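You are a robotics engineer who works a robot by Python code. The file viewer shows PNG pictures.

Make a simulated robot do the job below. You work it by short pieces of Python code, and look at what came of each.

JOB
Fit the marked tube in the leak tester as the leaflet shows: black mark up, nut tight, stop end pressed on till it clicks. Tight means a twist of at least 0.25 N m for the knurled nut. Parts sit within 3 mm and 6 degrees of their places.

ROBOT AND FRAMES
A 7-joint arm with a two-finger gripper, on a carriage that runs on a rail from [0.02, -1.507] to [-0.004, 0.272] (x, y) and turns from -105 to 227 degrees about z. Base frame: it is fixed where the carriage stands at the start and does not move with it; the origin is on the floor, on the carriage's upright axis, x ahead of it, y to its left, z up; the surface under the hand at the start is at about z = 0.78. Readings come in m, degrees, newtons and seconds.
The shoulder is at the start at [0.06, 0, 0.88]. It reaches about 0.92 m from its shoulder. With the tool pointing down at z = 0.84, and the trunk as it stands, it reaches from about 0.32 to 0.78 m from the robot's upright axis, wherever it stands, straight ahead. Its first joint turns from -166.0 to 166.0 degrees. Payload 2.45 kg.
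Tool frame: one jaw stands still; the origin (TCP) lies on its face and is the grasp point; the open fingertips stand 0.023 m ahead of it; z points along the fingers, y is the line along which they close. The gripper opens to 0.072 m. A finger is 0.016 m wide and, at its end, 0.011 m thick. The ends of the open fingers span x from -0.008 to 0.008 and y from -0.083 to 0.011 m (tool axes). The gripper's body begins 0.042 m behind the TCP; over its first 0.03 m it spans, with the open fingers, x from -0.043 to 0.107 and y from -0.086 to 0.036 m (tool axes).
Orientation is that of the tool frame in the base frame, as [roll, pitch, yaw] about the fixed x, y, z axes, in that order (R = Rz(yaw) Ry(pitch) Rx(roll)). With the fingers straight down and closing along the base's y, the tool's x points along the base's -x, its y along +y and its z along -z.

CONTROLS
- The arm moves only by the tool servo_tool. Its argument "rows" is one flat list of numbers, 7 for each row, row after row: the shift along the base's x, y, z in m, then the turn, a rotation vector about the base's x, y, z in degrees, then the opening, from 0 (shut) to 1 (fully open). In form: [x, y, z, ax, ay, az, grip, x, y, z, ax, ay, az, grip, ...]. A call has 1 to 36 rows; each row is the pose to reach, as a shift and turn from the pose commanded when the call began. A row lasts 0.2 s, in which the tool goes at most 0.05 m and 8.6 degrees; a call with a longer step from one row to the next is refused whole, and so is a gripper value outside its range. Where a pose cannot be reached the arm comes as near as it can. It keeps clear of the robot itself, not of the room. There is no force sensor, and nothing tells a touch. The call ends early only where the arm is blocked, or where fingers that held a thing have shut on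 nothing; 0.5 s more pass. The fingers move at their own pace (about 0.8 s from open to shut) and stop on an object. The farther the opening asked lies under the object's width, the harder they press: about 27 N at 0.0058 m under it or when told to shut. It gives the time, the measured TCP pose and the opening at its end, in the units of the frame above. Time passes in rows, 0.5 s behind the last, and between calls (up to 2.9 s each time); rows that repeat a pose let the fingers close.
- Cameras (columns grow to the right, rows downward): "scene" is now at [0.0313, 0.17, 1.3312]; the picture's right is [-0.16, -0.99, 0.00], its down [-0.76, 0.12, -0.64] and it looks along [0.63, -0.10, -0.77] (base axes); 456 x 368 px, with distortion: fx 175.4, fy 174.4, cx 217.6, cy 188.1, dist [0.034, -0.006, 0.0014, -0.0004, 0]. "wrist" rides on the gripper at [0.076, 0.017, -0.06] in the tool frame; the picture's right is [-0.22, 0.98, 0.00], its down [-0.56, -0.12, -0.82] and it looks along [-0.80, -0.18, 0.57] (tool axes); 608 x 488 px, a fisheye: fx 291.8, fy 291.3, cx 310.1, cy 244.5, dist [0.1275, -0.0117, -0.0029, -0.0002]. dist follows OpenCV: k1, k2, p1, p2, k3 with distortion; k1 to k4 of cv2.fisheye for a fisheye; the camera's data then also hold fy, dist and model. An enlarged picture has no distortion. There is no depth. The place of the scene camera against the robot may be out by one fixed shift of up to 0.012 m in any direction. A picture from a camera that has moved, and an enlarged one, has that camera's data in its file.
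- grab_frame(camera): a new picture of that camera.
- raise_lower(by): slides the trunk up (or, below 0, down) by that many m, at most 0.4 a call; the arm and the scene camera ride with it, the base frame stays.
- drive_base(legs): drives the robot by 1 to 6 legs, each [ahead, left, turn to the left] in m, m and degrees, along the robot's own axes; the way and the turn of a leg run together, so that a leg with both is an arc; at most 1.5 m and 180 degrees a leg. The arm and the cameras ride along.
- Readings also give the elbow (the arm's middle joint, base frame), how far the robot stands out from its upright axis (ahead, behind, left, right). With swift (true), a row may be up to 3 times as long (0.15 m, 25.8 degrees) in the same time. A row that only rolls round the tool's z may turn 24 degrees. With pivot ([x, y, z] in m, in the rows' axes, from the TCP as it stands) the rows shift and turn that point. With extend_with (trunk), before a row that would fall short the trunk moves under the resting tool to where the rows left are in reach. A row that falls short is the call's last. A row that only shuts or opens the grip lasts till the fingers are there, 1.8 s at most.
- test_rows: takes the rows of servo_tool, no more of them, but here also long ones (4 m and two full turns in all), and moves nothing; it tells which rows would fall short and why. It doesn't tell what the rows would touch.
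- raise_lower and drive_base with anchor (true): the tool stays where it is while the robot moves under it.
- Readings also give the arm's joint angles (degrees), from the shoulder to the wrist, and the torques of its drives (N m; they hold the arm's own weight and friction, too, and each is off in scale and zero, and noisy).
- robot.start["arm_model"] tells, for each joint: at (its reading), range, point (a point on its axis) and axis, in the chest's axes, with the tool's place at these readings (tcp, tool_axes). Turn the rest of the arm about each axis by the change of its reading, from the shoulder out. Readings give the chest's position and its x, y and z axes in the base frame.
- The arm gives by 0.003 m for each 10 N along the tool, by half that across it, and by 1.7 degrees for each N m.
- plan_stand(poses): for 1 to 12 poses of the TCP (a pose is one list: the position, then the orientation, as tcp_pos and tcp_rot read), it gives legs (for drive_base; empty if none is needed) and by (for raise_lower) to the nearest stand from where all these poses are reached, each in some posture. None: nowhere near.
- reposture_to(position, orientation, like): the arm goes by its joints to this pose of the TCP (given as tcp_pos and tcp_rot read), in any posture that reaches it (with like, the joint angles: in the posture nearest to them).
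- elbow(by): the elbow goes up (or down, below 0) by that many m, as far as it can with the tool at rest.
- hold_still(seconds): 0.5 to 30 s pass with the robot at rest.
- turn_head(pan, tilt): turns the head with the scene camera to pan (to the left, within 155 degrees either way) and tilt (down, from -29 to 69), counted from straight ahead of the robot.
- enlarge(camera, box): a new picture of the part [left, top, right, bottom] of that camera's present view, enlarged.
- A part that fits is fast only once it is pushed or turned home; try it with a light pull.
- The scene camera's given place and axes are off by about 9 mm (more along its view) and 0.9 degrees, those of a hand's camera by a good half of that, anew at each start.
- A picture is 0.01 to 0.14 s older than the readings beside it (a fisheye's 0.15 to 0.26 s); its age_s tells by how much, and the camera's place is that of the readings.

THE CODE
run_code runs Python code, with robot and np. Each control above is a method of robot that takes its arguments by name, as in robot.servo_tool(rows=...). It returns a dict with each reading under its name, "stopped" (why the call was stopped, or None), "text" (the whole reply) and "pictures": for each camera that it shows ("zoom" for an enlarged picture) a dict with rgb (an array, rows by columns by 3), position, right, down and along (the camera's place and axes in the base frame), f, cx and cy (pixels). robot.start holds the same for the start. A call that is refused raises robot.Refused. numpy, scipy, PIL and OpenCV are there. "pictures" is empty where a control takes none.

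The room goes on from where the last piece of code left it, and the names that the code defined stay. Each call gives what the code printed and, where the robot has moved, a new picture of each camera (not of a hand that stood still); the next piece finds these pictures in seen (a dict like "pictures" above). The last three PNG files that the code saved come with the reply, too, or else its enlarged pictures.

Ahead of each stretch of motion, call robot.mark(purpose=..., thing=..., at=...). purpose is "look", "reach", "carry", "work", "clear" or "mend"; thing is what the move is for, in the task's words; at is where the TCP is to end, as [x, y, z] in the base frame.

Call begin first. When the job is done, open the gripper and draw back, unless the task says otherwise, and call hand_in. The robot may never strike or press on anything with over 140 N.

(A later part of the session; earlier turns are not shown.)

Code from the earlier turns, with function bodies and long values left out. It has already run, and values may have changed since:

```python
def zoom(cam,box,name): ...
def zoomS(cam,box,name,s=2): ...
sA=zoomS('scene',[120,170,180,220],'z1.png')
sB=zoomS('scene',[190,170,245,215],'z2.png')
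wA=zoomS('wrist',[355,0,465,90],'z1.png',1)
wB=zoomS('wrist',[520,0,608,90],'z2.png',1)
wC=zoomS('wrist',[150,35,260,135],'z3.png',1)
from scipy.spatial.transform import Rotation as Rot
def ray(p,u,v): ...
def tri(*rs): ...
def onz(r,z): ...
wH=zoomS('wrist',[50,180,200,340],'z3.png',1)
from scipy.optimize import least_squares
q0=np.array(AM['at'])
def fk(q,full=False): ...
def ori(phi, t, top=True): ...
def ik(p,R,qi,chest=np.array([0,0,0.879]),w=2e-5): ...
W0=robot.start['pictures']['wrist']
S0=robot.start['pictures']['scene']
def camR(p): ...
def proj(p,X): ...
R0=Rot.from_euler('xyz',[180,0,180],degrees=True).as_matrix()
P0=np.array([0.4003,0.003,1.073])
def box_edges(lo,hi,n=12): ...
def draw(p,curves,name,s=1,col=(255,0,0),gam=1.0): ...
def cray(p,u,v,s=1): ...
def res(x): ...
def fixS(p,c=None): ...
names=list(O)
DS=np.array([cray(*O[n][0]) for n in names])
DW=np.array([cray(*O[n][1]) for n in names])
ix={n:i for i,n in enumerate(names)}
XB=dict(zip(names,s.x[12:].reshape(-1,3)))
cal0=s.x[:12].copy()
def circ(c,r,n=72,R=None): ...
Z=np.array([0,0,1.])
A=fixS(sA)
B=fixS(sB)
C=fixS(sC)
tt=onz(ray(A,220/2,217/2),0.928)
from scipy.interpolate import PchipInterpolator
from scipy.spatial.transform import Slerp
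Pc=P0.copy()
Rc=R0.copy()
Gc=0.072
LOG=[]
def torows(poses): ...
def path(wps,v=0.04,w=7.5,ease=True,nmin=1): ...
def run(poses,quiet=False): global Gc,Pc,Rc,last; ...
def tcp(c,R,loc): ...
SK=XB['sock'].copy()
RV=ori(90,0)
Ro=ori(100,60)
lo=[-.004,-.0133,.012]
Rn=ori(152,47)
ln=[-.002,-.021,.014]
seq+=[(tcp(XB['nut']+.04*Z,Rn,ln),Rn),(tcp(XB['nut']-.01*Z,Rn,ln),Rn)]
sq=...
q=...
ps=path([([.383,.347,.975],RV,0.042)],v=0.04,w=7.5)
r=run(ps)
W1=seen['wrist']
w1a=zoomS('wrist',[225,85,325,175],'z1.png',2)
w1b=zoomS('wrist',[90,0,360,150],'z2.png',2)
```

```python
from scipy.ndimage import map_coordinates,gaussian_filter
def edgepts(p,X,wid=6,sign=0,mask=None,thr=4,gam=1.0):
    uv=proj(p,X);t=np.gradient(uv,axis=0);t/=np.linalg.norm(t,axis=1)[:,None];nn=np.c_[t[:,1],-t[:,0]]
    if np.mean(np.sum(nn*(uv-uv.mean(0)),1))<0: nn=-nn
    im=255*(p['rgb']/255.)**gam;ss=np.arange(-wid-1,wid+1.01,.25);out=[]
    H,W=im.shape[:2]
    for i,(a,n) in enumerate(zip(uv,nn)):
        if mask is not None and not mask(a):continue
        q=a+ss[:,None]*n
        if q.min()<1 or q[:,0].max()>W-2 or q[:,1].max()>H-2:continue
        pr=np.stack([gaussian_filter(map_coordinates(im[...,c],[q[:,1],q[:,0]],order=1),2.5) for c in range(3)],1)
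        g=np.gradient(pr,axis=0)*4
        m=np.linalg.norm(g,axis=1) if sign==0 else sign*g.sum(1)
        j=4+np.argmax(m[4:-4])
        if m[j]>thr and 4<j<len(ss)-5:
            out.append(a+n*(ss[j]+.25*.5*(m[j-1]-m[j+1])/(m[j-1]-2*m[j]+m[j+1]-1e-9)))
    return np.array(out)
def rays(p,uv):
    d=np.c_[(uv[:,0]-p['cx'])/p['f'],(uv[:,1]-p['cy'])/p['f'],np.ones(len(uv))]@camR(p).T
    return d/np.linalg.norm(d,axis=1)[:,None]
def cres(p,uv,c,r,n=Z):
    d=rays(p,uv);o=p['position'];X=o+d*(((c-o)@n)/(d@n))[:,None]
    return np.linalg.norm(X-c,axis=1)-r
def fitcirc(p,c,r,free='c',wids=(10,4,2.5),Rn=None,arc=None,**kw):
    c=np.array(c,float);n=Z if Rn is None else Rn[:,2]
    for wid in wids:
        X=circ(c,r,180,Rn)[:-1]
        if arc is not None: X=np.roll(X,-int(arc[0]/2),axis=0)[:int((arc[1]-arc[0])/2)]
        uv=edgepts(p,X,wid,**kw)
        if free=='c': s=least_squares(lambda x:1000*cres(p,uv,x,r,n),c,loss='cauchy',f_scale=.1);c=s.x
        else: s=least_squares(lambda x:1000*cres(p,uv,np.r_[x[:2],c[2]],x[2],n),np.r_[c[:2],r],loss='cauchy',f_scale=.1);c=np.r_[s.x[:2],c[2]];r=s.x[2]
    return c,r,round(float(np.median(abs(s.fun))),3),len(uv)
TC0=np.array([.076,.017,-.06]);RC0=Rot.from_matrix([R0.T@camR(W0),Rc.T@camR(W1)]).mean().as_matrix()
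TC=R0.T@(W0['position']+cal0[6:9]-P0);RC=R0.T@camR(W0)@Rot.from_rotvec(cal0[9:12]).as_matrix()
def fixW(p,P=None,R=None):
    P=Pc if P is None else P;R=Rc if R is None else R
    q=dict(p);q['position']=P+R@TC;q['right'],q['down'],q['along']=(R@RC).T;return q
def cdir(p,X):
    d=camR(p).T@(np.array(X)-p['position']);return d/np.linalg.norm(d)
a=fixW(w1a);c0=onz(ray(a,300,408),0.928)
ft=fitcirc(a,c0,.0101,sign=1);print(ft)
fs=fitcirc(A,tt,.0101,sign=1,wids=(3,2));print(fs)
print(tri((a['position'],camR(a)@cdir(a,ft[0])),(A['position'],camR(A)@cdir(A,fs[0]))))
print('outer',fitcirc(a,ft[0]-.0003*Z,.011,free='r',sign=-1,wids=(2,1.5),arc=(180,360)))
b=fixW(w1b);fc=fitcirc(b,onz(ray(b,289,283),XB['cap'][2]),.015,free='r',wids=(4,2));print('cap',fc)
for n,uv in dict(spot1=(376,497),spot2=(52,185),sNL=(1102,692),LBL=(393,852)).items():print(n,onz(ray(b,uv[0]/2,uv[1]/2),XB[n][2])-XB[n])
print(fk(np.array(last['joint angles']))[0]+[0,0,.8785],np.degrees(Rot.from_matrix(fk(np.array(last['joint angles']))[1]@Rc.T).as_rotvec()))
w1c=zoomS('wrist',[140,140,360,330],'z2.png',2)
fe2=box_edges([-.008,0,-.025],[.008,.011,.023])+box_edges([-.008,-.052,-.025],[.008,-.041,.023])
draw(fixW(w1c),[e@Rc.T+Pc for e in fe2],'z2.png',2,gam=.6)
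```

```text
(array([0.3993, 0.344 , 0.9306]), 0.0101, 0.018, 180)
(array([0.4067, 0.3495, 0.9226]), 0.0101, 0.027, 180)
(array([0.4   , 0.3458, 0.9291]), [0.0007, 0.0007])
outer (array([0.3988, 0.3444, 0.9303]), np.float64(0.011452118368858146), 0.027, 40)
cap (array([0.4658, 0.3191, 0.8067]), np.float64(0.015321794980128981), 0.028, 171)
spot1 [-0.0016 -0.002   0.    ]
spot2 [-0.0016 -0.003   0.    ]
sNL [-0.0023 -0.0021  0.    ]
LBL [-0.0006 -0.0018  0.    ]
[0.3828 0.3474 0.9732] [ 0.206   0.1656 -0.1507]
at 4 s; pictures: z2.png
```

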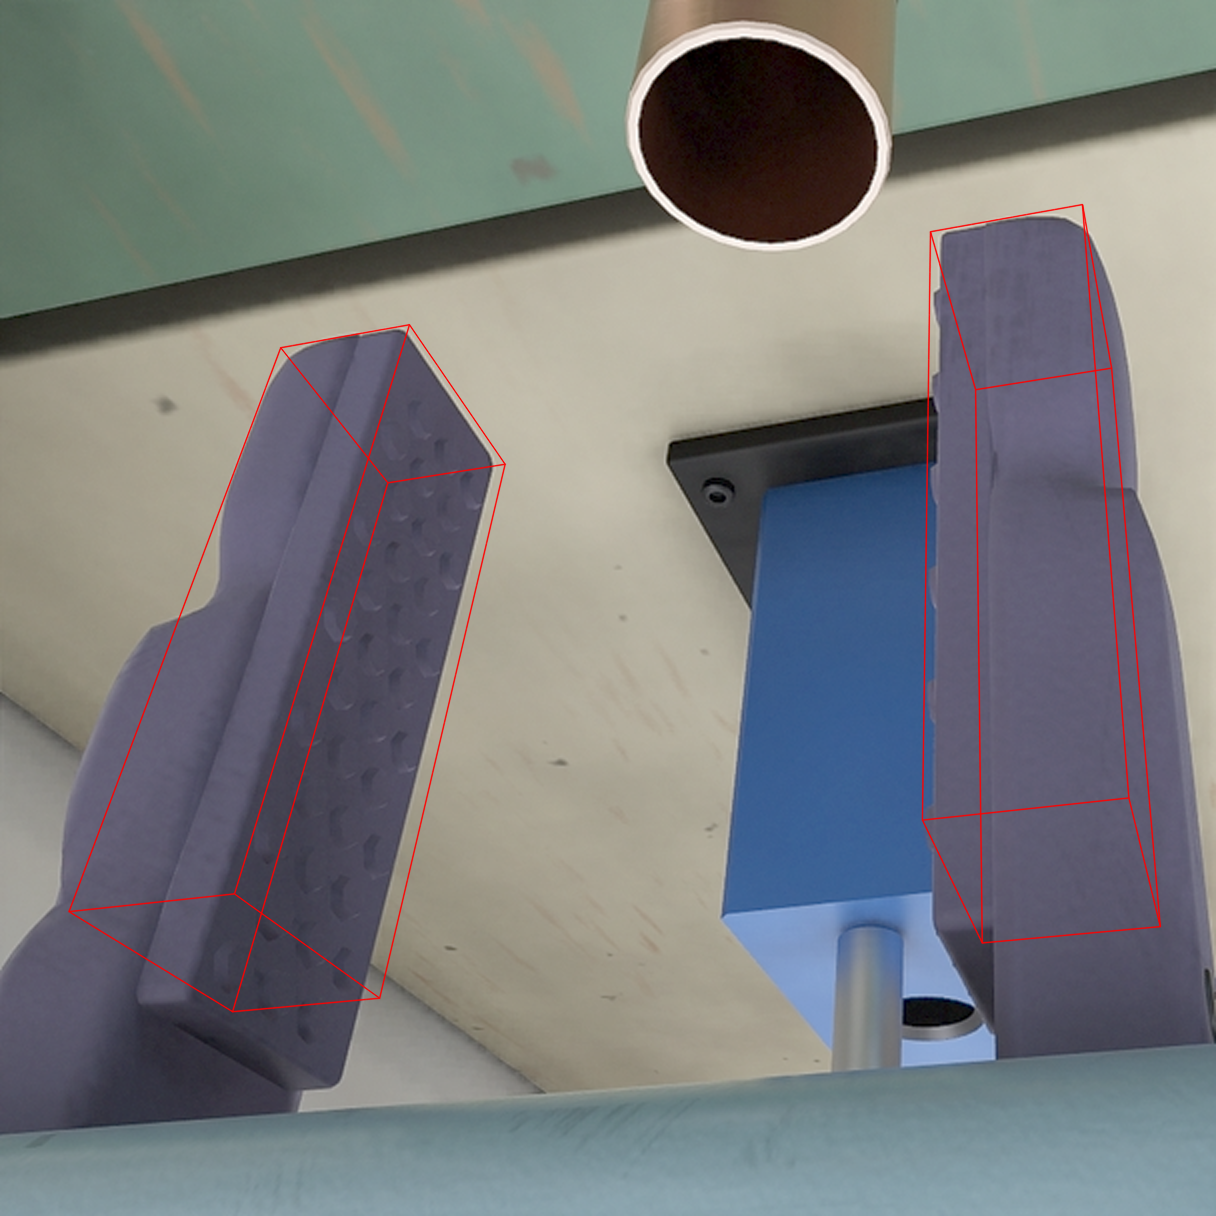

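```python
VIEWS=[];OBS=[];LM={}
def addview(r,W,P,R):
    Rm=Rot.from_euler('xyz',r['tcp_rot'],degrees=True).as_matrix();Rw=camR(W)@RC0.T
    pf,Rf=fk(np.array(r['joint angles']))
    Rv=Rot.from_matrix([R,Rm,Rw,Rf]).mean().as_matrix()
    Pw=W['position']-Rv@np.array([.0762,.017,-.0596])
    Pv=(P+np.array(r['tcp_pos'])+Pw)/3
    VIEWS.append(dict(P0=Pv,R0=Rv,P=Pv,R=Rv,Pc=P.copy(),Rc=R.copy()))
    rv=lambda M:np.degrees(Rot.from_matrix(M@R.T).as_rotvec()).round(2)
    print('view',len(VIEWS)-1,'read',(1000*(r['tcp_pos']-P)).round(1),rv(Rm),'cam',(1000*(Pw-P)).round(1),rv(Rw),'fk',(1000*(pf+r['chest position']-P)).round(1),rv(Rf))
    return len(VIEWS)-1
addview(robot.start,W0,P0,R0);addview(last,W1,Pc,Rc)
for n in names:
    LM[n]=XB[n].copy();sg=0.003 if n in('mfar','mnear','fnear','led','led2') else 0.001
    OBS+=[(-1,n,DS[ix[n]],sg),(0,n,DW[ix[n]],sg*1.3)]
for n,uv in dict(spot1=(376,497),spot2=(52,185),sNL=(1102,692),LBL=(393,852)).items():OBS.append((1,n,cray(w1b,*uv,2),0.0013))
OBS.append((1,'cap',cdir(b,fc[0]),0.0006))
LM['tube0']=ft[0];OBS+=[(1,'tube0',cdir(a,ft[0]),.0005),(-1,'tube0',cdir(A,fs[0]),.0005)]
LM['spot5']=onz(ray(b,374,507),.776);OBS+=[(1,'spot5',cray(w1b,748,1015,2),.002),(-1,'spot5',cray(sA,85,369,2),.002)]
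# better circle centres in the first views
def W_(p,v): return fixW(p,VIEWS[v]['P'],VIEWS[v]['R'])
def setobs(v,n,d,sg):
    global OBS
    OBS=[o for o in OBS if not(o[0]==v and o[1]==n)]+[(v,n,d,sg)]
for v,p,n,r_,sgn in ((-1,A,'cap',.0152,-1),(0,fixW(wB,P0,R0),'cap',.0152,-1),(-1,B,'nut',.0118,1),(0,fixW(wA,P0,R0),'nut',.012,1),(-1,C,'sock',.0118,1),(0,fixW(wC,P0,R0),'sock',.012,1)):
    f=fitcirc(p,XB[n],r_,free='r',sign=sgn,wids=(4,2));print(v,n,f);setobs(v,n,cdir(p,f[0]),.0006)
# finger edges: (dir, sign x, opening or None)
EDG=[(cray(w1c,491,475,2),-1,.0415),(cray(w1c,342,1070,2),-1,.0415),(cray(wH,487,168),-1,.072),(cray(wH,354,496),-1,.072),(cray(w1c,941,245,2),1,None),(cray(w1c,932,910,2),1,None)]
TIP=[(cray(w1c,410,335,2),.0415),(cray(w1c,488,450,2),.0415),(cray(wH,428,95),.072),(cray(wH,484,151),.072)]
TOOLPTS=[(0,'mfar',[-.0077,-.0727,.0227]),(0,'mnear',[.0077,-.0727,.0227]),(0,'fnear',[.0077,.0007,.0227])]
SAMEZ=[('spot1','spot2','spot3','spot5'),('sFR','sNL'),('tNL','tFL','tNR'),('bNL','bFL','bNR'),('LBL','LBR')]
RANGE=[] # (view,name,dist/radius,radius name)
RAD={}
def BA(show=()):
    global TC,RC,cal0
    ns=list(LM);ii={n:i for i,n in enumerate(ns)};nv=len(VIEWS);rn=list(RAD)
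    ov=np.array([o[0] for o in OBS]);on=np.array([ii[o[1]] for o in OBS]);od=np.array([o[2] for o in OBS]);osg=np.array([o[3] for o in OBS])
    def un(x):
        tc=TC0+x[:3];rc=RC0@Rot.from_rotvec(x[3:6]).as_matrix();V=x[14:14+6*nv].reshape(-1,6)
        Ps=np.array([v['P0'] for v in VIEWS])+V[:,:3];Rs=Rot.from_rotvec(V[:,3:]).as_matrix()@np.array([v['R0'] for v in VIEWS])
        k=14+6*nv
        return tc,rc,V,Ps,Rs,x[k:k+3*len(ns)].reshape(-1,3),x[k+3*len(ns):]
    def f(x):
        tc,rc,V,Ps,Rs,X,rr=un(x)
        Cp=np.vstack([Ps+Rs@tc,S0['position']+x[6:9]]);Cr=np.concatenate([Rs@rc,[camR(S0)@Rot.from_rotvec(x[9:12]).as_matrix()]])
        c=np.einsum('ni,nij->nj',X[on]-Cp[ov],Cr[ov]);c/=np.linalg.norm(c,axis=1)[:,None]
        r=list(((c-od)/osg[:,None]).ravel())
        r+=list(x[:3]/.004)+list(x[3:6]/.006)+list(x[6:9]/.01)+list(x[9:12]/.012)+[(x[12]-.0003)/.0002,(x[13]-.0008)/.0003]
        r+=list((V[:,:3]/.0006).ravel())+list((V[:,3:]/.0017).ravel())
        for g in SAMEZ:r+=[(X[ii[n],2]-X[ii[g[0]],2])/.0003 for n in g[1:]]
        for v,n,t in TOOLPTS:r+=list((X[ii[n]]-Ps[v]-Rs[v]@t)/.0007)
        for d,sx,w in EDG:
            d=rc@d;e=np.array([sx*(.008-x[12]),x[13] if w is None else -w-x[13]])-tc[:2]
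            r.append((d[0]*e[1]-d[1]*e[0])/np.hypot(*d[:2])/.0002)
        for d,w in TIP:
            d=rc@d;e=np.array([-w-x[13],.023-x[12]])-tc[1:]
            r.append((d[1]*e[1]-d[2]*e[0])/np.hypot(*d[1:])/.0003)
        for v,n,k,nm in RANGE:r.append((np.linalg.norm(X[ii[n]]-Cp[v])/(k*rr[rn.index(nm)])-1)/.004)
        r+=[(rr[i]-RAD[nm][0])/RAD[nm][1] for i,nm in enumerate(rn)]
        return np.array(r)
    x0=np.r_[TC-TC0,Rot.from_matrix(RC0.T@RC).as_rotvec(),cal0[:6],.0003,.0008,np.zeros(6*nv),np.array([LM[n] for n in ns]).ravel(),[RAD[n][0] for n in rn]]
    s=least_squares(f,x0,loss='soft_l1',f_scale=2,x_scale=1e-3)
    TC,RC,V,Ps,Rs,X,rr=un(s.x);cal0[:6]=s.x[6:12]
    for v,P,R in zip(VIEWS,Ps,Rs):v['P']=P;v['R']=R
    for n in ns:LM[n]=X[ii[n]].copy()
    sd=np.sqrt(np.diag(np.linalg.inv(s.jac.T@s.jac)))
    print('cost',round(s.cost,1),'TC',TC,sd[:3],'rc',np.degrees(s.x[3:6]).round(2),np.degrees(sd[3:6]).round(2),'scene',s.x[6:9],np.degrees(s.x[9:12]).round(2),s.x[12:14],dict(zip(rn,rr.round(5))))
    e=np.linalg.norm(s.fun[:3*len(OBS)].reshape(-1,3),axis=1);print('big',[(OBS[i][0],OBS[i][1],round(e[i],1)) for i in np.where(e>2)[0]])
    for i,v in enumerate(VIEWS):print(' v',i,(1000*(v['P']-v['Pc'])).round(1),np.degrees(Rot.from_matrix(v['R']@v['Rc'].T).as_rotvec()).round(2))
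    for n in show:print(n,LM[n])
BA(('tube0','sock','olive','nut','cap','spot1','sNL'))
a=W_(w1a,1);f=fitcirc(a,LM['tube0'],.0101,free='r',sign=1);print(f,'in tool',VIEWS[1]['R'].T@(f[0]-VIEWS[1]['P']))
b=W_(w1b,1);c=f[0]
draw(b,[circ(c-h*Z,.0112) for h in (0.0004,.025,.033,.14)],'z1.png',2)
```

```text
view 0 read [ 1.4  0.  -0.2] [-0.   0.   0.1] cam [-0.2 -0.2  0.2] [-0.09  0.14  0.07] fk [ 0.6 -0.6  0.5] [-0.05  0.04  0.03]
view 1 read [0.9 0.6 0.1] [ 0.1  0.2 -0.3] cam [-0.6  0.3 -1.3] [ 0.14  0.09 -0.07] fk [ 0.4 -0.1 -1. ] [ 0.21  0.17 -0.15]
-1 cap (array([0.4671, 0.3214, 0.8067]), np.float64(0.015256026693115463), 0.045, 176)
0 cap (array([0.467 , 0.3215, 0.8067]), np.float64(0.01524769286869939), 0.054, 178)
-1 nut (array([0.4681, 0.1232, 0.7969]), np.float64(0.011766608409201828), 0.061, 180)
0 nut (array([0.4684, 0.1229, 0.7969]), np.float64(0.011872261486552908), 0.074, 159)
-1 sock (array([ 0.4362, -0.1221,  0.8523]), np.float64(0.012178166356952081), 0.037, 161)
0 sock (array([ 0.4367, -0.1222,  0.8523]), np.float64(0.012191121632313522), 0.022, 180)
cost 9.7 TC [ 0.0745  0.0162 -0.0639] [0.0006 0.0004 0.0006] rc [ 0.18  0.3  -0.34] [0.19 0.17 0.12] scene [ 0.0143  0.0003 -0.0177] [-0.8   0.85  0.04] [0.0003 0.0006] {}
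big []
 v 0 [ 0.3 -0.   0.4] [0.   0.05 0.05]
 v 1 [ 0.1  0.2 -0.7] [ 0.11  0.11 -0.11]
tube0 [0.3993 0.3438 0.9312]
sock [ 0.4363 -0.1222  0.8537]
olive [0.4027 0.083  0.812 ]
nut [0.4666 0.1221 0.7993]
cap [0.4644 0.3186 0.81  ]
spot1 [0.5122 0.3052 0.7791]
sNL [0.3687 0.368  0.7942]
(array([0.3993, 0.3438, 0.9312]), np.float64(0.01001627554932842), 0.016, 180) in tool [ 0.0034 -0.0162  0.043 ]
at 4 s; pictures: z1.png
```

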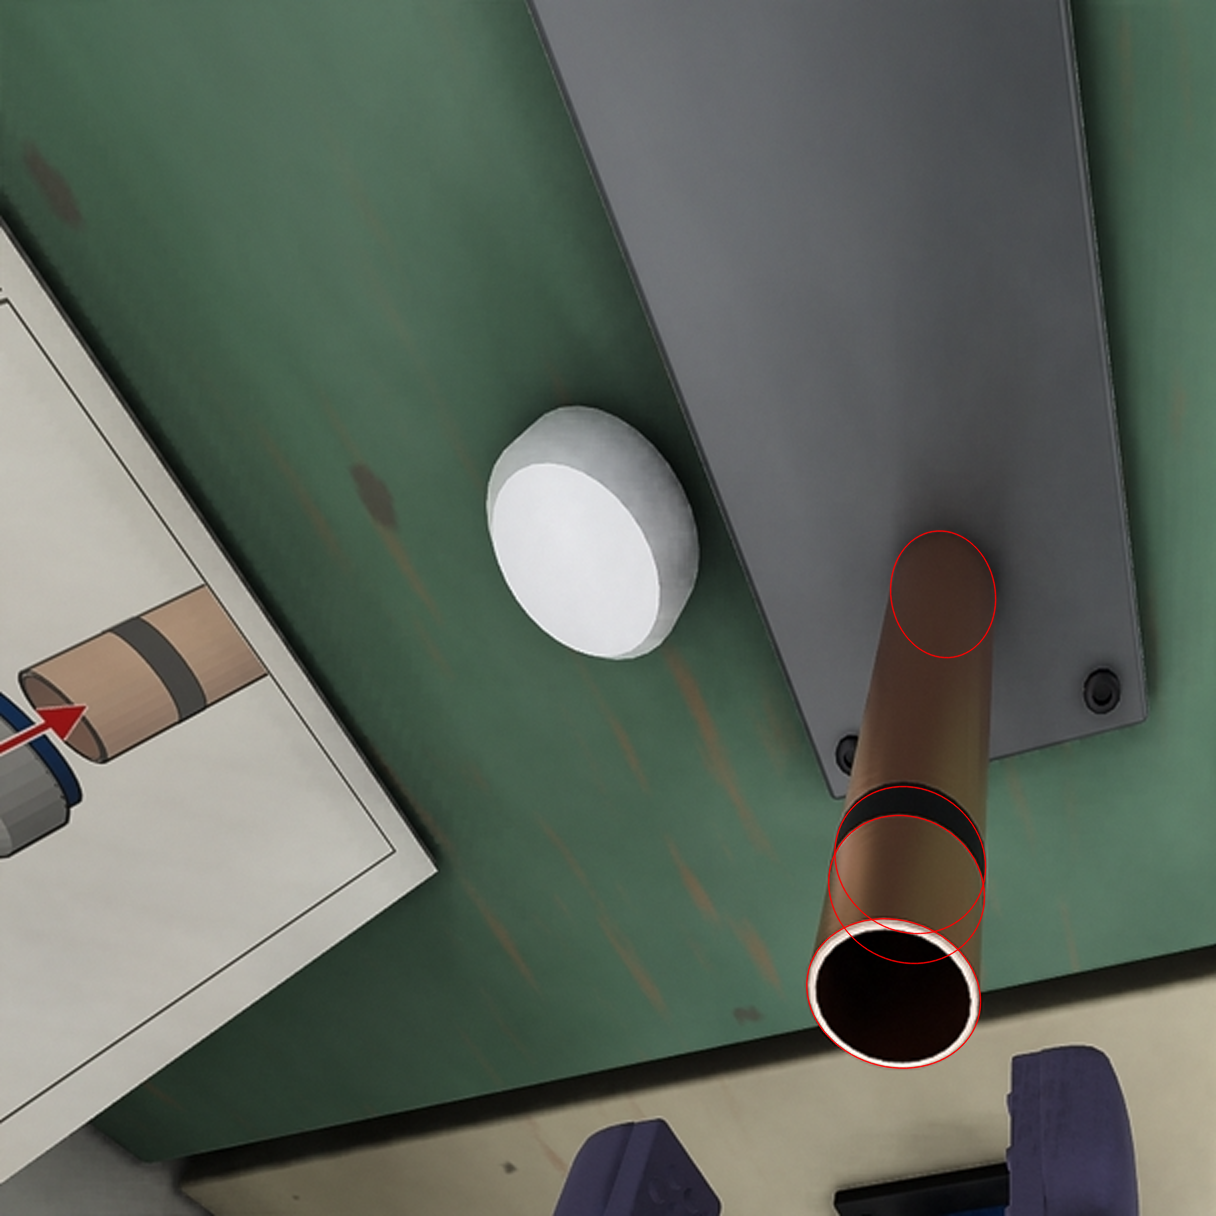

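```python
g=np.array([.3883,.3436,.919])
robot.mark(purpose='reach',thing='marked tube',at=g.tolist())
ps=path([(g+[-.004,0,.03],RV,.036),(g+[-.0025,0,.004],RV,.031),(g,RV,.028,.008)],v=.022)
ps+=[(g,RV,0.0)]
r=run(ps)
robot.mark(purpose='carry',thing='marked tube',at=[.4253,-.1222,.962])
r=run(path([(g+.088*Z,RV,0)],v=.025))
```

```text
t 5.6 cmd [0.3883 0.3436 0.919 ] err mm [-0.5 -0.7  0.3] deg [ 0.2  0.2 -0.2] grip 0.021
  q [-26.1, 22.9, 26.7, 101.7, -30.4, 68.3, -51.5] tau [-0.15, -17.68, 2.13, -8.35, -0.09, -0.1, 0.07] chest [0.0006, -0.0005, 0.8793]
t 7.3 cmd [0.3883 0.3436 1.007 ] err mm [-0.6  0.9  1.3] deg [ 0.2  0.2 -0.2] grip 0.021
  q [-25.5, 18.5, 27.4, 91.5, -33.4, 85.7, -60.4] tau [-0.18, -17.01, 1.62, -9.34, -0.18, 0.0, 0.02] chest [0.0006, -0.0005, 0.8793]
at 7 s; pictures: scene, wrist
```

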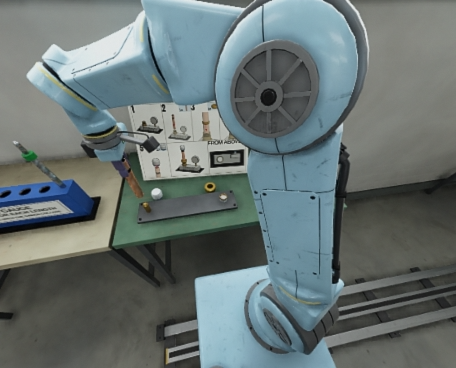

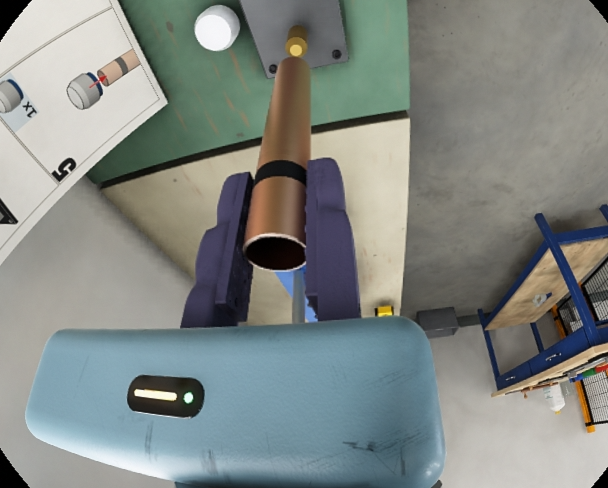

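```python
v2=addview(last,seen['wrist'],Pc,Rc)
w2a=zoomS('wrist',[225,195,325,295],'z1.png',1)
w2b=zoomS('wrist',[255,15,355,105],'z2.png',1)
w2c=zoomS('wrist',[110,0,360,120],'z3.png',1)
s2a=zoomS('scene',[105,155,170,220],'z3.png',2)
I3=np.eye(3);O3=np.zeros(3)
T_=lambda p:fixW(p,O3,I3)
a=T_(w2a);ftop=fitcirc(a,[0,-.0105,-.012],.01,sign=1,wids=(12,4,2),mask=lambda u:u[0]<470);print(ftop)
b=T_(w2b)
fb=fitcirc(b,[0,-.0105,ftop[0][2]+.1396],.011,free='r',wids=(10,4,2),arc=(-70,110));print(fb)
draw(a,[circ(ftop[0],.01)],'z1.png',2);draw(b,[circ(fb[0],fb[1])],'z2.png',2)
V=VIEWS[v2];draw(fixS(s2a),[circ(V['P']+V['R']@c,.011) for c in (ftop[0],fb[0])],'z3.png',2)
```

```text
view 2 read [-0.6  0.9  1.3] [ 0.2  0.2 -0.2] cam [-1.3 -0.8  0.5] [ 0.07  0.21 -0.17] fk [ 0.4 -1.4  1.6] [ 0.17  0.24 -0.19]
(array([ 0.0037, -0.0091, -0.015 ]), 0.01, 0.066, 52)
(array([ 0.0008, -0.0105,  0.1246]), np.float64(0.01085426708621667), 0.021, 90)
at 7 s; pictures: z1.png, z2.png, z3.png
```

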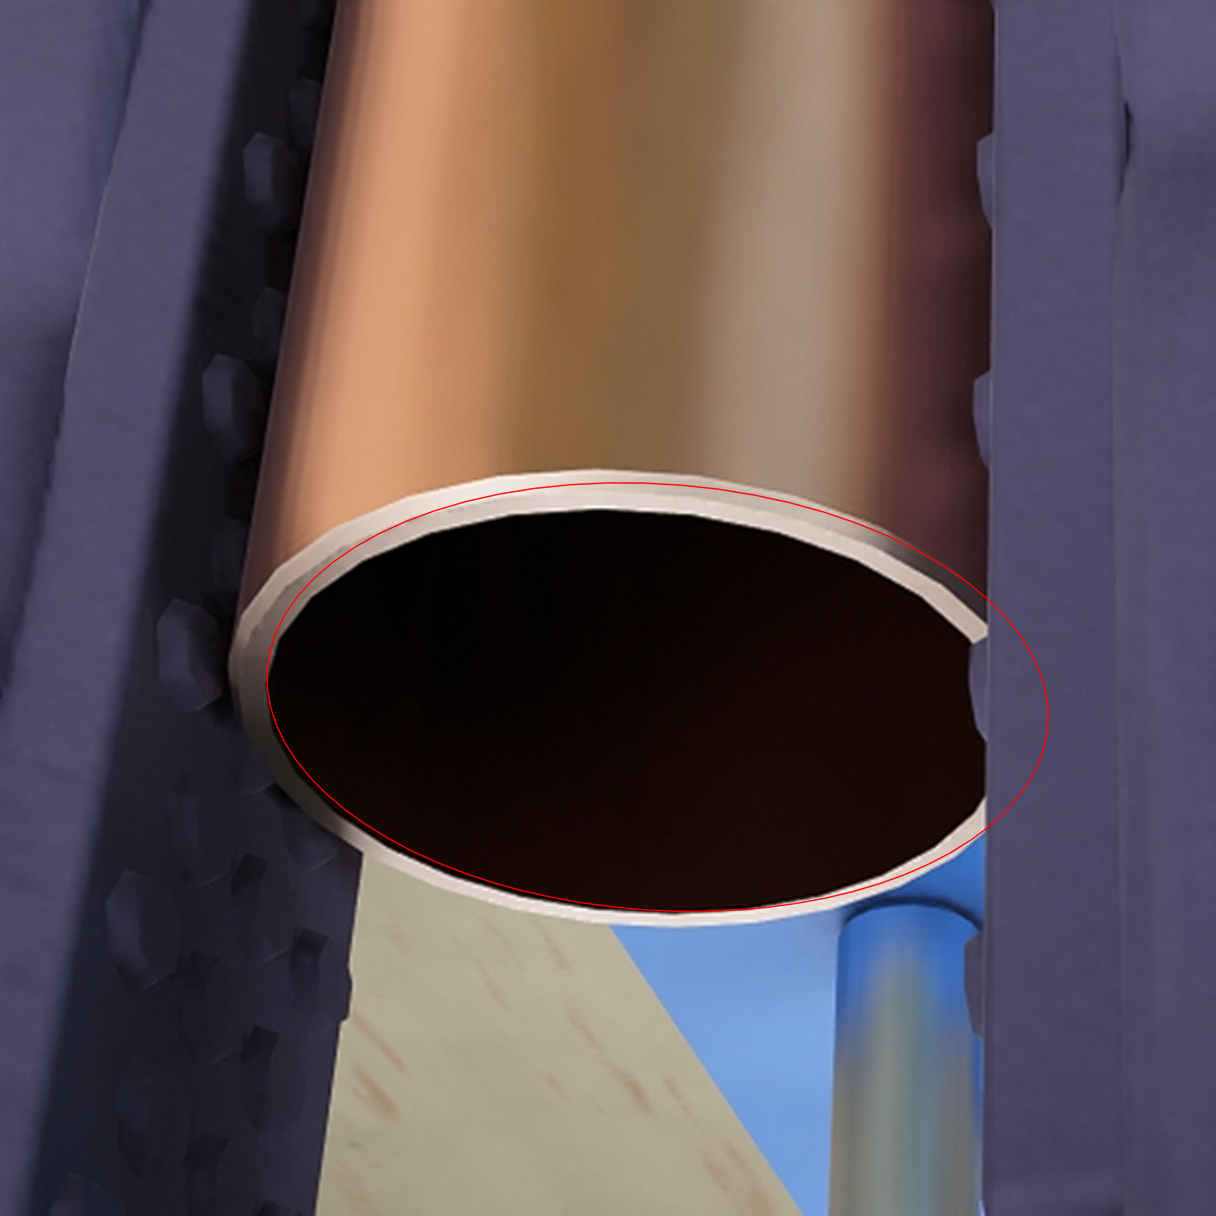

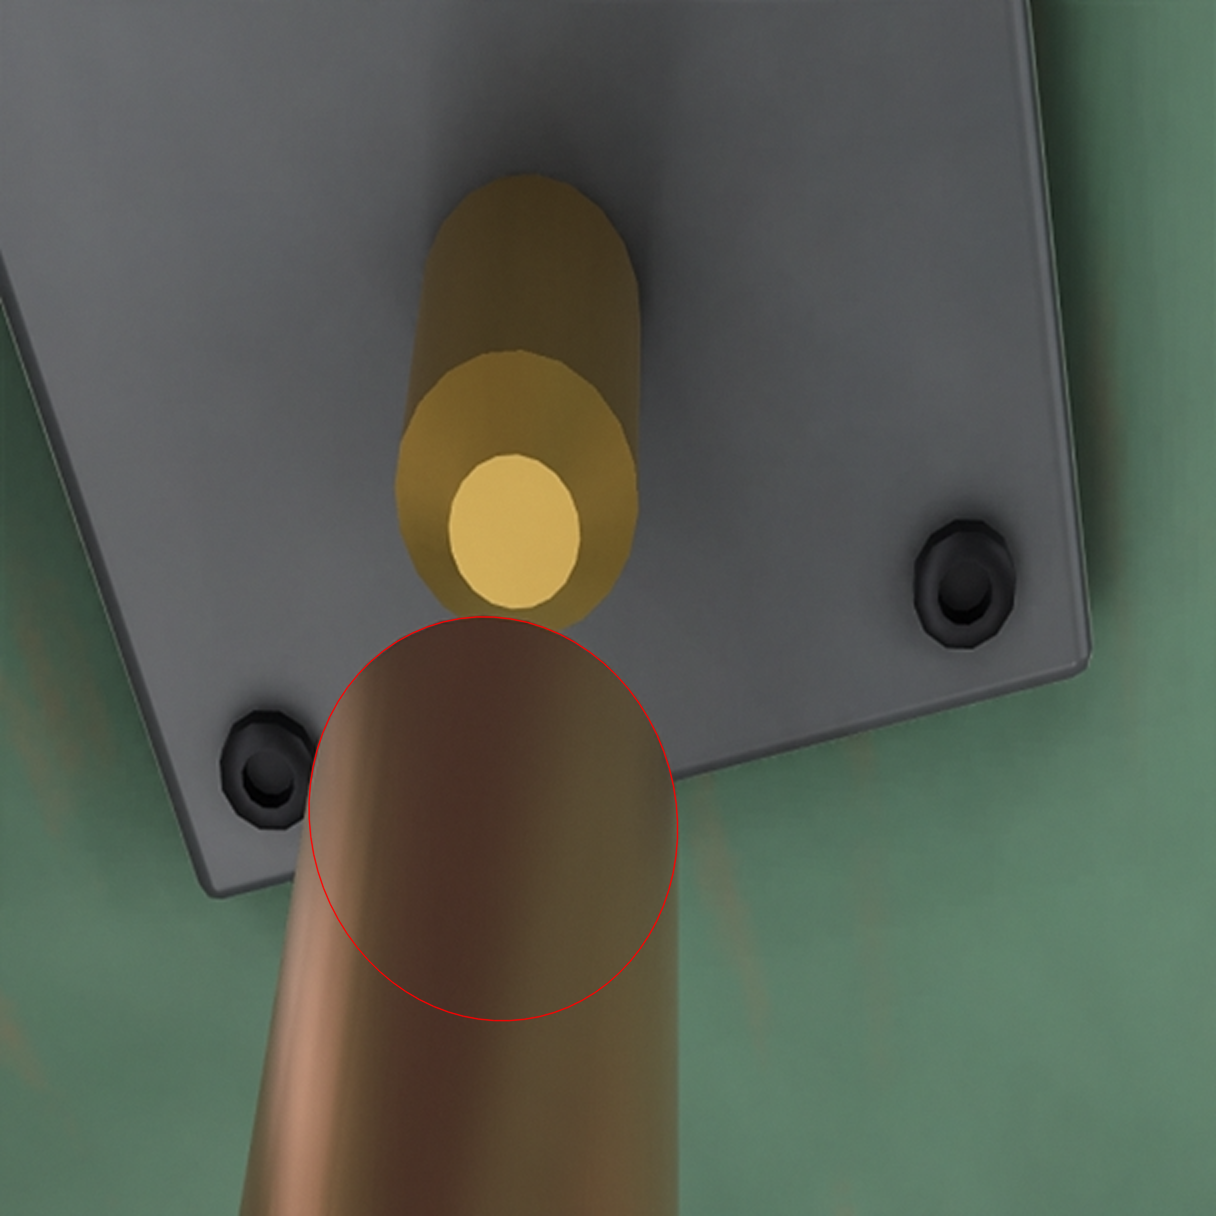

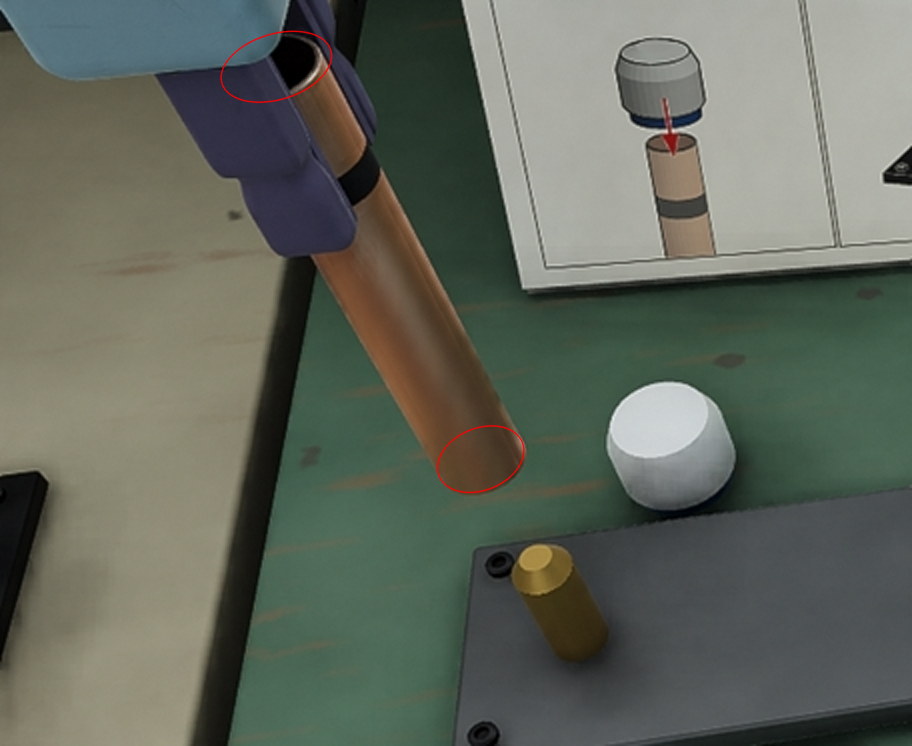

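```python
def fitpts(p,uv,c,r,s=1,n=Z):
    uv=(np.array(uv,float)+.5)/s-.5
    return least_squares(lambda x:1000*cres(p,uv,x,r,n),np.array(c,float)).x
c=fitpts(a,[(270,680),(600,510),(970,640),(680,910),(400,843),(400,551)],[0,-.0105,-.012],.01,2)
ftop=fitcirc(a,c,.01,sign=1,wids=(2,2),mask=lambda u:u[0]<480);print(ftop)
fb=fitcirc(b,onz(ray(b,247,409),ftop[0][2]+.1396),.011,free='r',wids=(6,3,2),arc=(-70,110));print(fb)
bw=W_(w2b,v2);A2=fixS(s2a)
pg,_=tri(ray(bw,257,265),ray(A2,267.5,278));LM['peg']=pg
for v,p in ((v2,bw),(-1,A2)):
    f=fitcirc(p,pg,.0048,free='r',sign=-1,wids=(3,2));print(f);setobs(v,'peg',cdir(p,f[0]),.0005)
setobs(v2,'sNL',cray(w2b,965,589,2),.001)
LM['sFL']=onz(ray(bw,134,387),.794);setobs(v2,'sFL',cray(w2b,268,775,2),.001);setobs(-1,'sFL',cray(s2a,499,562,2),.001);SAMEZ[1]=('sFR','sNL','sFL')
cw=W_(w2c,v2);f=fitcirc(cw,LM['cap'],.0152,free='r',sign=-1,wids=(3,2));print(f);setobs(v2,'cap',cdir(cw,f[0]),.0006)
BA(('sock','peg'))
robot.mark(purpose='carry',thing='marked tube',at=[.4253,-.1222,.962])
tgt=tcp(LM['sock']+.014*Z,RV,fb[0]);print(tgt)
r=run(path([(tgt+[-.003,.05,.012],RV,0),(tgt,RV,0,.03)],v=.04))
```

```text
(array([-0.0004, -0.0111, -0.0125]), 0.01, 0.015, 151)
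(array([-0.0002, -0.0109,  0.1271]), np.float64(0.010996976085936593), 0.021, 90)
(array([0.3982, 0.3439, 0.8359]), np.float64(0.004472745668527623), 0.013, 180)
(array([0.3979, 0.3431, 0.8359]), np.float64(0.004536163484527519), 0.035, 178)
(array([0.4636, 0.3192, 0.81  ]), np.float64(0.015062715516715907), 0.028, 172)
cost 10.5 TC [ 0.0746  0.0162 -0.064 ] [0.0006 0.0004 0.0006] rc [ 0.22  0.32 -0.36] [0.18 0.16 0.11] scene [ 0.0142  0.0003 -0.0174] [-0.83  0.84  0.03] [0.0003 0.0006] {}
big []
 v 0 [0.3 0.  0.4] [0.01 0.05 0.05]
 v 1 [-0.2  0.5 -0.7] [ 0.14  0.14 -0.12]
 v 2 [-0.3 -0.2  0.6] [ 0.08  0.13 -0.13]
sock [ 0.4362 -0.1221  0.8536]
peg [0.3987 0.344  0.8342]
[ 0.4253 -0.1223  0.9947]
t 10.7 cmd [ 0.4253 -0.1223  0.9947] err mm [-0.3 -1.5  0.1] deg [ 0.2  0.2 -0.2] grip 0.021
  q [17.7, 5.6, -1.0, 109.8, -21.4, 76.6, -130.2] tau [0.32, -12.79, 0.14, -9.21, -0.03, -0.1, 0.01] chest [0.0006, -0.0004, 0.8793]
at 11 s; pictures: scene, wrist
```

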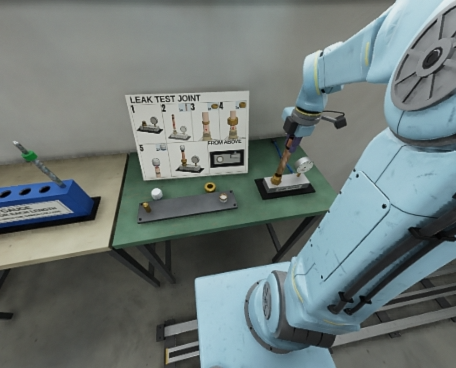

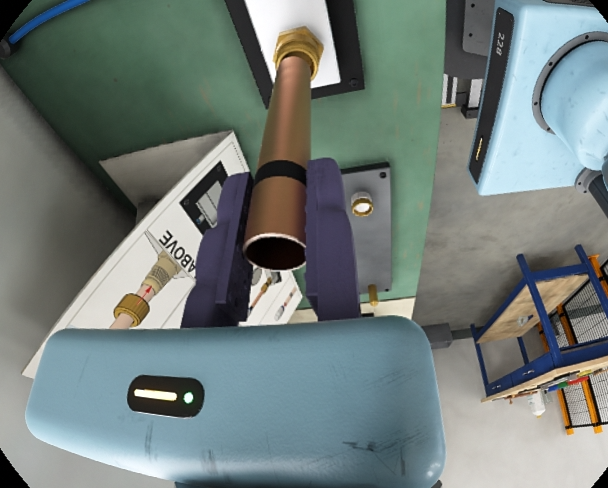

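```python
v3=addview(last,seen['wrist'],Pc,Rc)
w3a=zoomS('wrist',[255,15,345,105],'z1.png',1)
w3b=zoomS('wrist',[225,50,425,330],'z3.png',2)
s3a=zoomS('scene',[258,158,298,194],'z2.png',2)
a=W_(w3a,v3);c=fixS(s3a);V=VIEWS[v3]
fb2=fitcirc(T_(w3a),fb[0],.011,free='r',wids=(2,2),arc=(-70,110));print(fb2)
tb=V['P']+V['R']@fb2[0];print(tb,LM['sock'])
cv=[circ(tb,.011),circ(LM['sock'],.0121),circ(LM['sock'],.0140)]
draw(a,cv,'z1.png',2,gam=.7);draw(c,cv,'z2.png',3,gam=.7)
```

```text
view 3 read [-0.3 -1.5  0.1] [ 0.2  0.2 -0.2] cam [ 0.7 -1.6 -0.8] [ 0.17  0.18 -0.1 ] fk [ 1.  -1.2 -1.2] [ 0.14  0.28 -0.12]
(array([ 0.    , -0.0108,  0.1271]), np.float64(0.010988628124438337), 0.023, 89)
[ 0.4359 -0.1231  0.8674] [ 0.4362 -0.1221  0.8536]
at 11 s; pictures: z3.png, z1.png, z2.png
```

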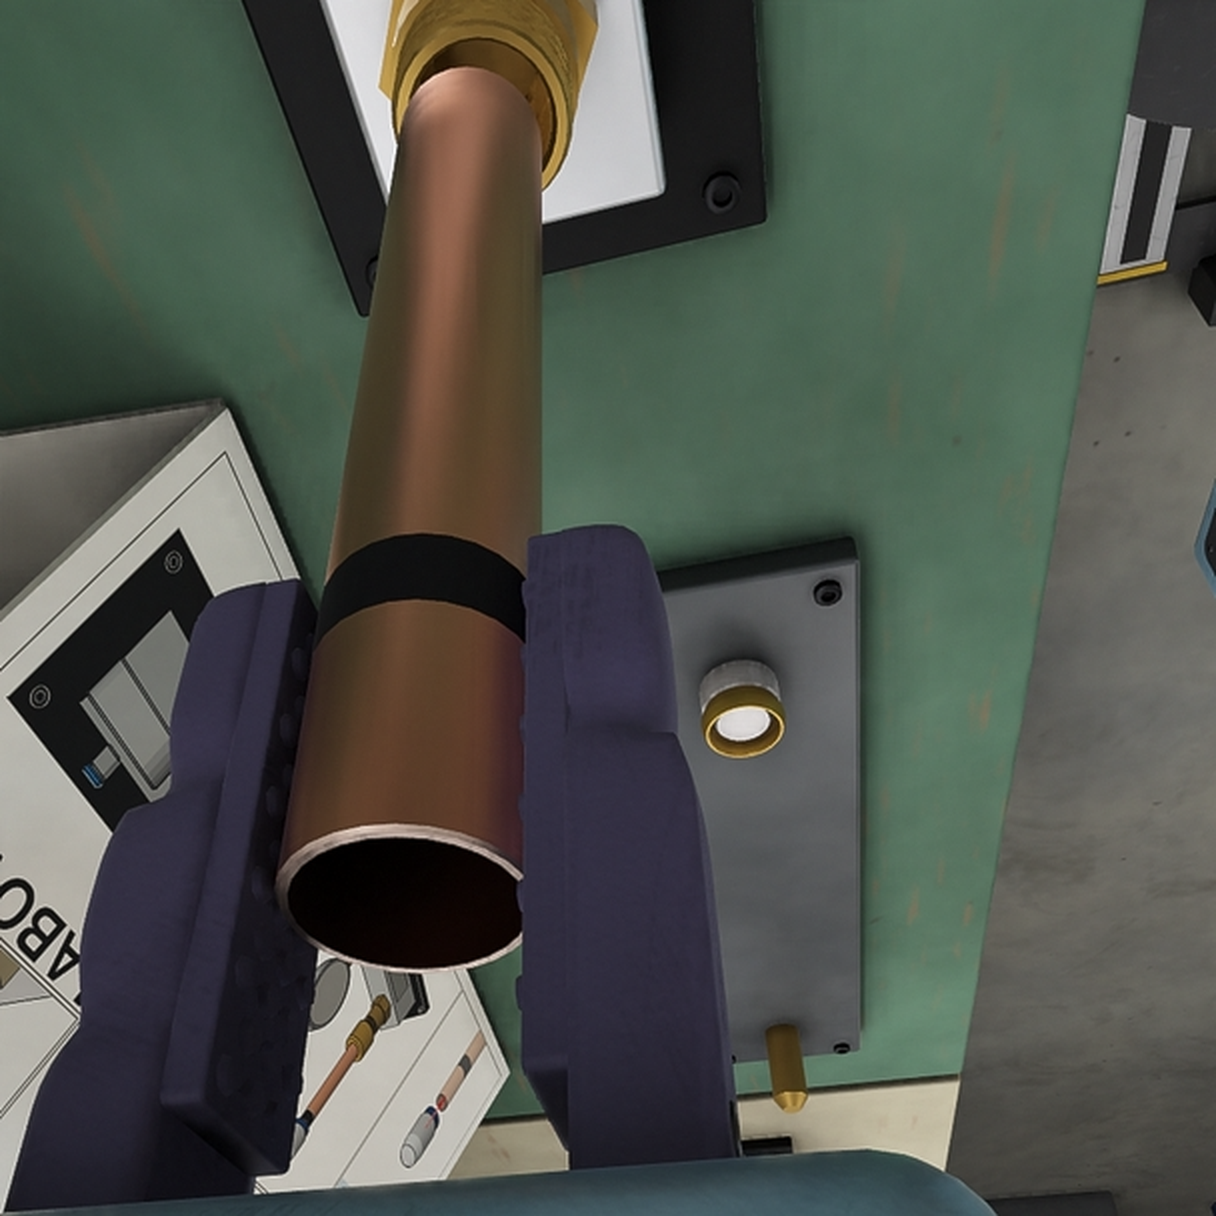

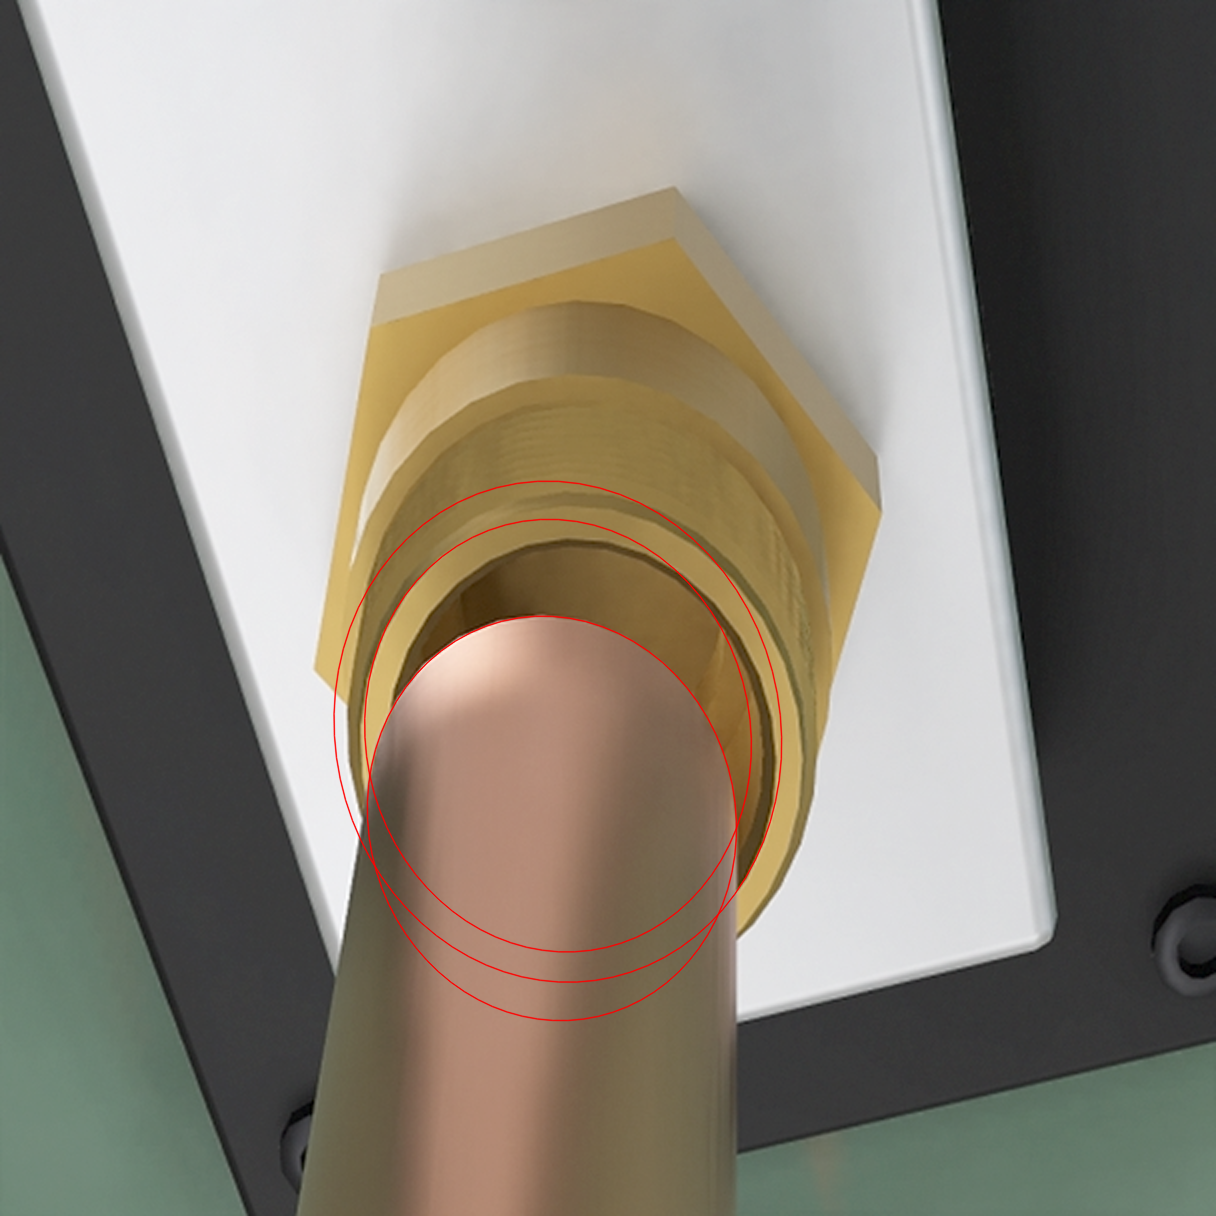

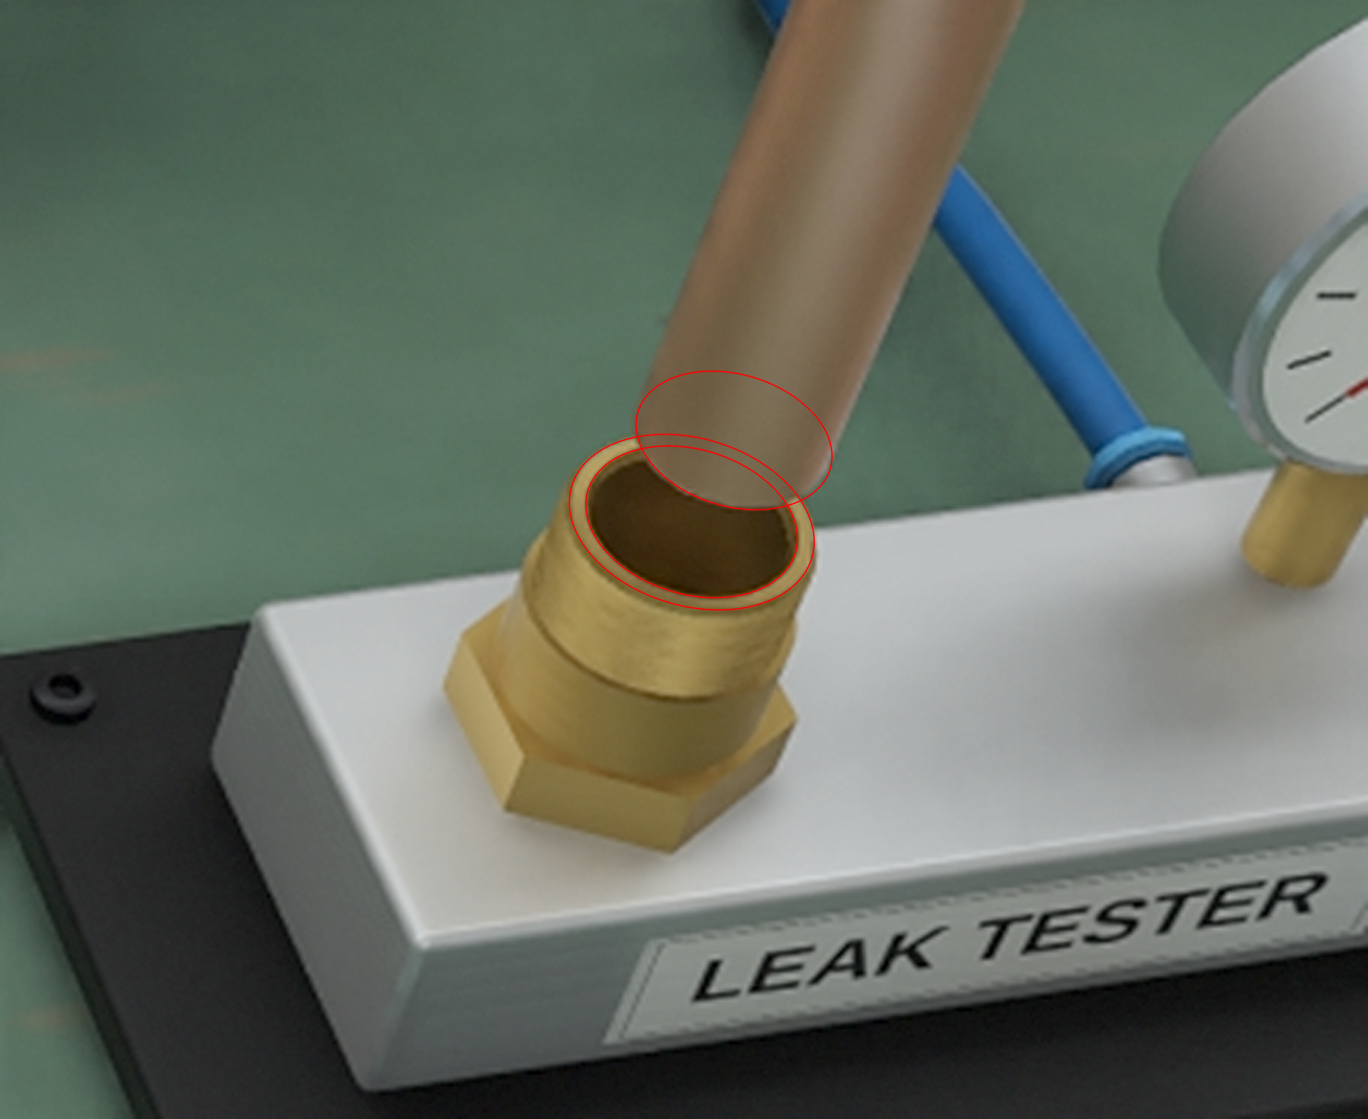

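```python
c0=fitpts(a,[(392,690),(570,540),(777,760),(745,875),(690,580)],LM['sock'],.012,2)
fsk=fitcirc(a,c0,.012,sign=1,wids=(2,2),arc=(150,370));print(fsk)
setobs(v3,'sock',cdir(a,fsk[0]),.0005)
fss=fitcirc(c,LM['sock'],.012,free='r',sign=1,wids=(2,2),arc=(20,260));print(fss)
fts=fitcirc(c,tb,.011,free='r',wids=(2,2),arc=(60,230));print(fts)
LM['tb3']=tb.copy();setobs(v3,'tb3',cdir(a,tb),.0005);setobs(-1,'tb3',cdir(c,fts[0]),.0006)
for n,uv in dict(tNL=(721,195),bNL=(662,191),LBR=(224,453),sNR=(827,594),sNL=(842,1049),olive=(744,729),peg=(792,1109)).items():
    if n not in LM: LM[n]=onz(ray(W_(w3b,v3),uv[0]/2,uv[1]/2),.794)
    setobs(v3,n,cray(w3b,*uv,2),.0013)
setobs(-1,'sNR',cray(sB,738,574,2),.001);SAMEZ[1]=('sFR','sNL','sFL','sNR')
RAD.update(tubeo=(.011,.00003),tubei=(.010,.00005),socki=(.012,.0005))
f0=fitcirc(W_(wC,0),LM['sock'],.012,sign=1,wids=(3,2))
RANGE+=[(v3,'tb3',np.linalg.norm(tb-a['position'])/fb2[1],'tubeo'),(v3,'sock',np.linalg.norm(fsk[0]-a['position'])/.012,'socki'),(0,'sock',np.linalg.norm(f0[0]-W_(wC,0)['position'])/.012,'socki')]
f1=fitcirc(W_(w1a,1),LM['tube0'],.01,sign=1,wids=(4,2));RANGE.append((1,'tube0',np.linalg.norm(f1[0]-W_(w1a,1)['position'])/.01,'tubei'))
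BA(('sock','tb3','olive','nut','cap','spot1','sFR'))
print(LM['sock']-LM['tb3'])
draw(W_(wC,0),[circ(LM['sock'],.012),circ(LM['sock']-.02*Z,.0115)],'z1.png',2,gam=.6)
```

```text
(array([ 0.4346, -0.1221,  0.8574]), 0.012, 0.014, 99)
(array([ 0.4362, -0.1223,  0.8536]), np.float64(0.012166758020679293), 0.026, 120)
(array([ 0.4361, -0.1227,  0.8674]), np.float64(0.010964440836342557), 0.062, 85)
cost 13.1 TC [ 0.0746  0.0163 -0.0641] [0.0005 0.0003 0.0005] rc [ 0.24  0.28 -0.33] [0.1  0.11 0.09] scene [ 0.0142  0.0003 -0.0175] [-0.81  0.86  0.04] [0.0003 0.0006] {'tubeo': np.float64(0.011), 'tubei': np.float64(0.01), 'socki': np.float64(0.01212)}
big []
 v 0 [-0.   0.1  0.5] [0.   0.05 0.03]
 v 1 [-0.1  0.4 -0.7] [ 0.14  0.13 -0.12]
 v 2 [-0.3 -0.3  0.6] [ 0.08  0.13 -0.13]
 v 3 [ 0.4 -1.  -0.3] [ 0.14  0.17 -0.1 ]
sock [ 0.435  -0.1214  0.8552]
tb3 [ 0.4361 -0.1231  0.8672]
olive [0.4022 0.0831 0.8121]
nut [0.4657 0.1221 0.8002]
cap [0.4637 0.3184 0.8108]
spot1 [0.5114 0.305  0.7798]
sFR [0.4328 0.0486 0.7943]
[-0.001   0.0017 -0.012 ]
at 11 s; pictures: z1.png
```

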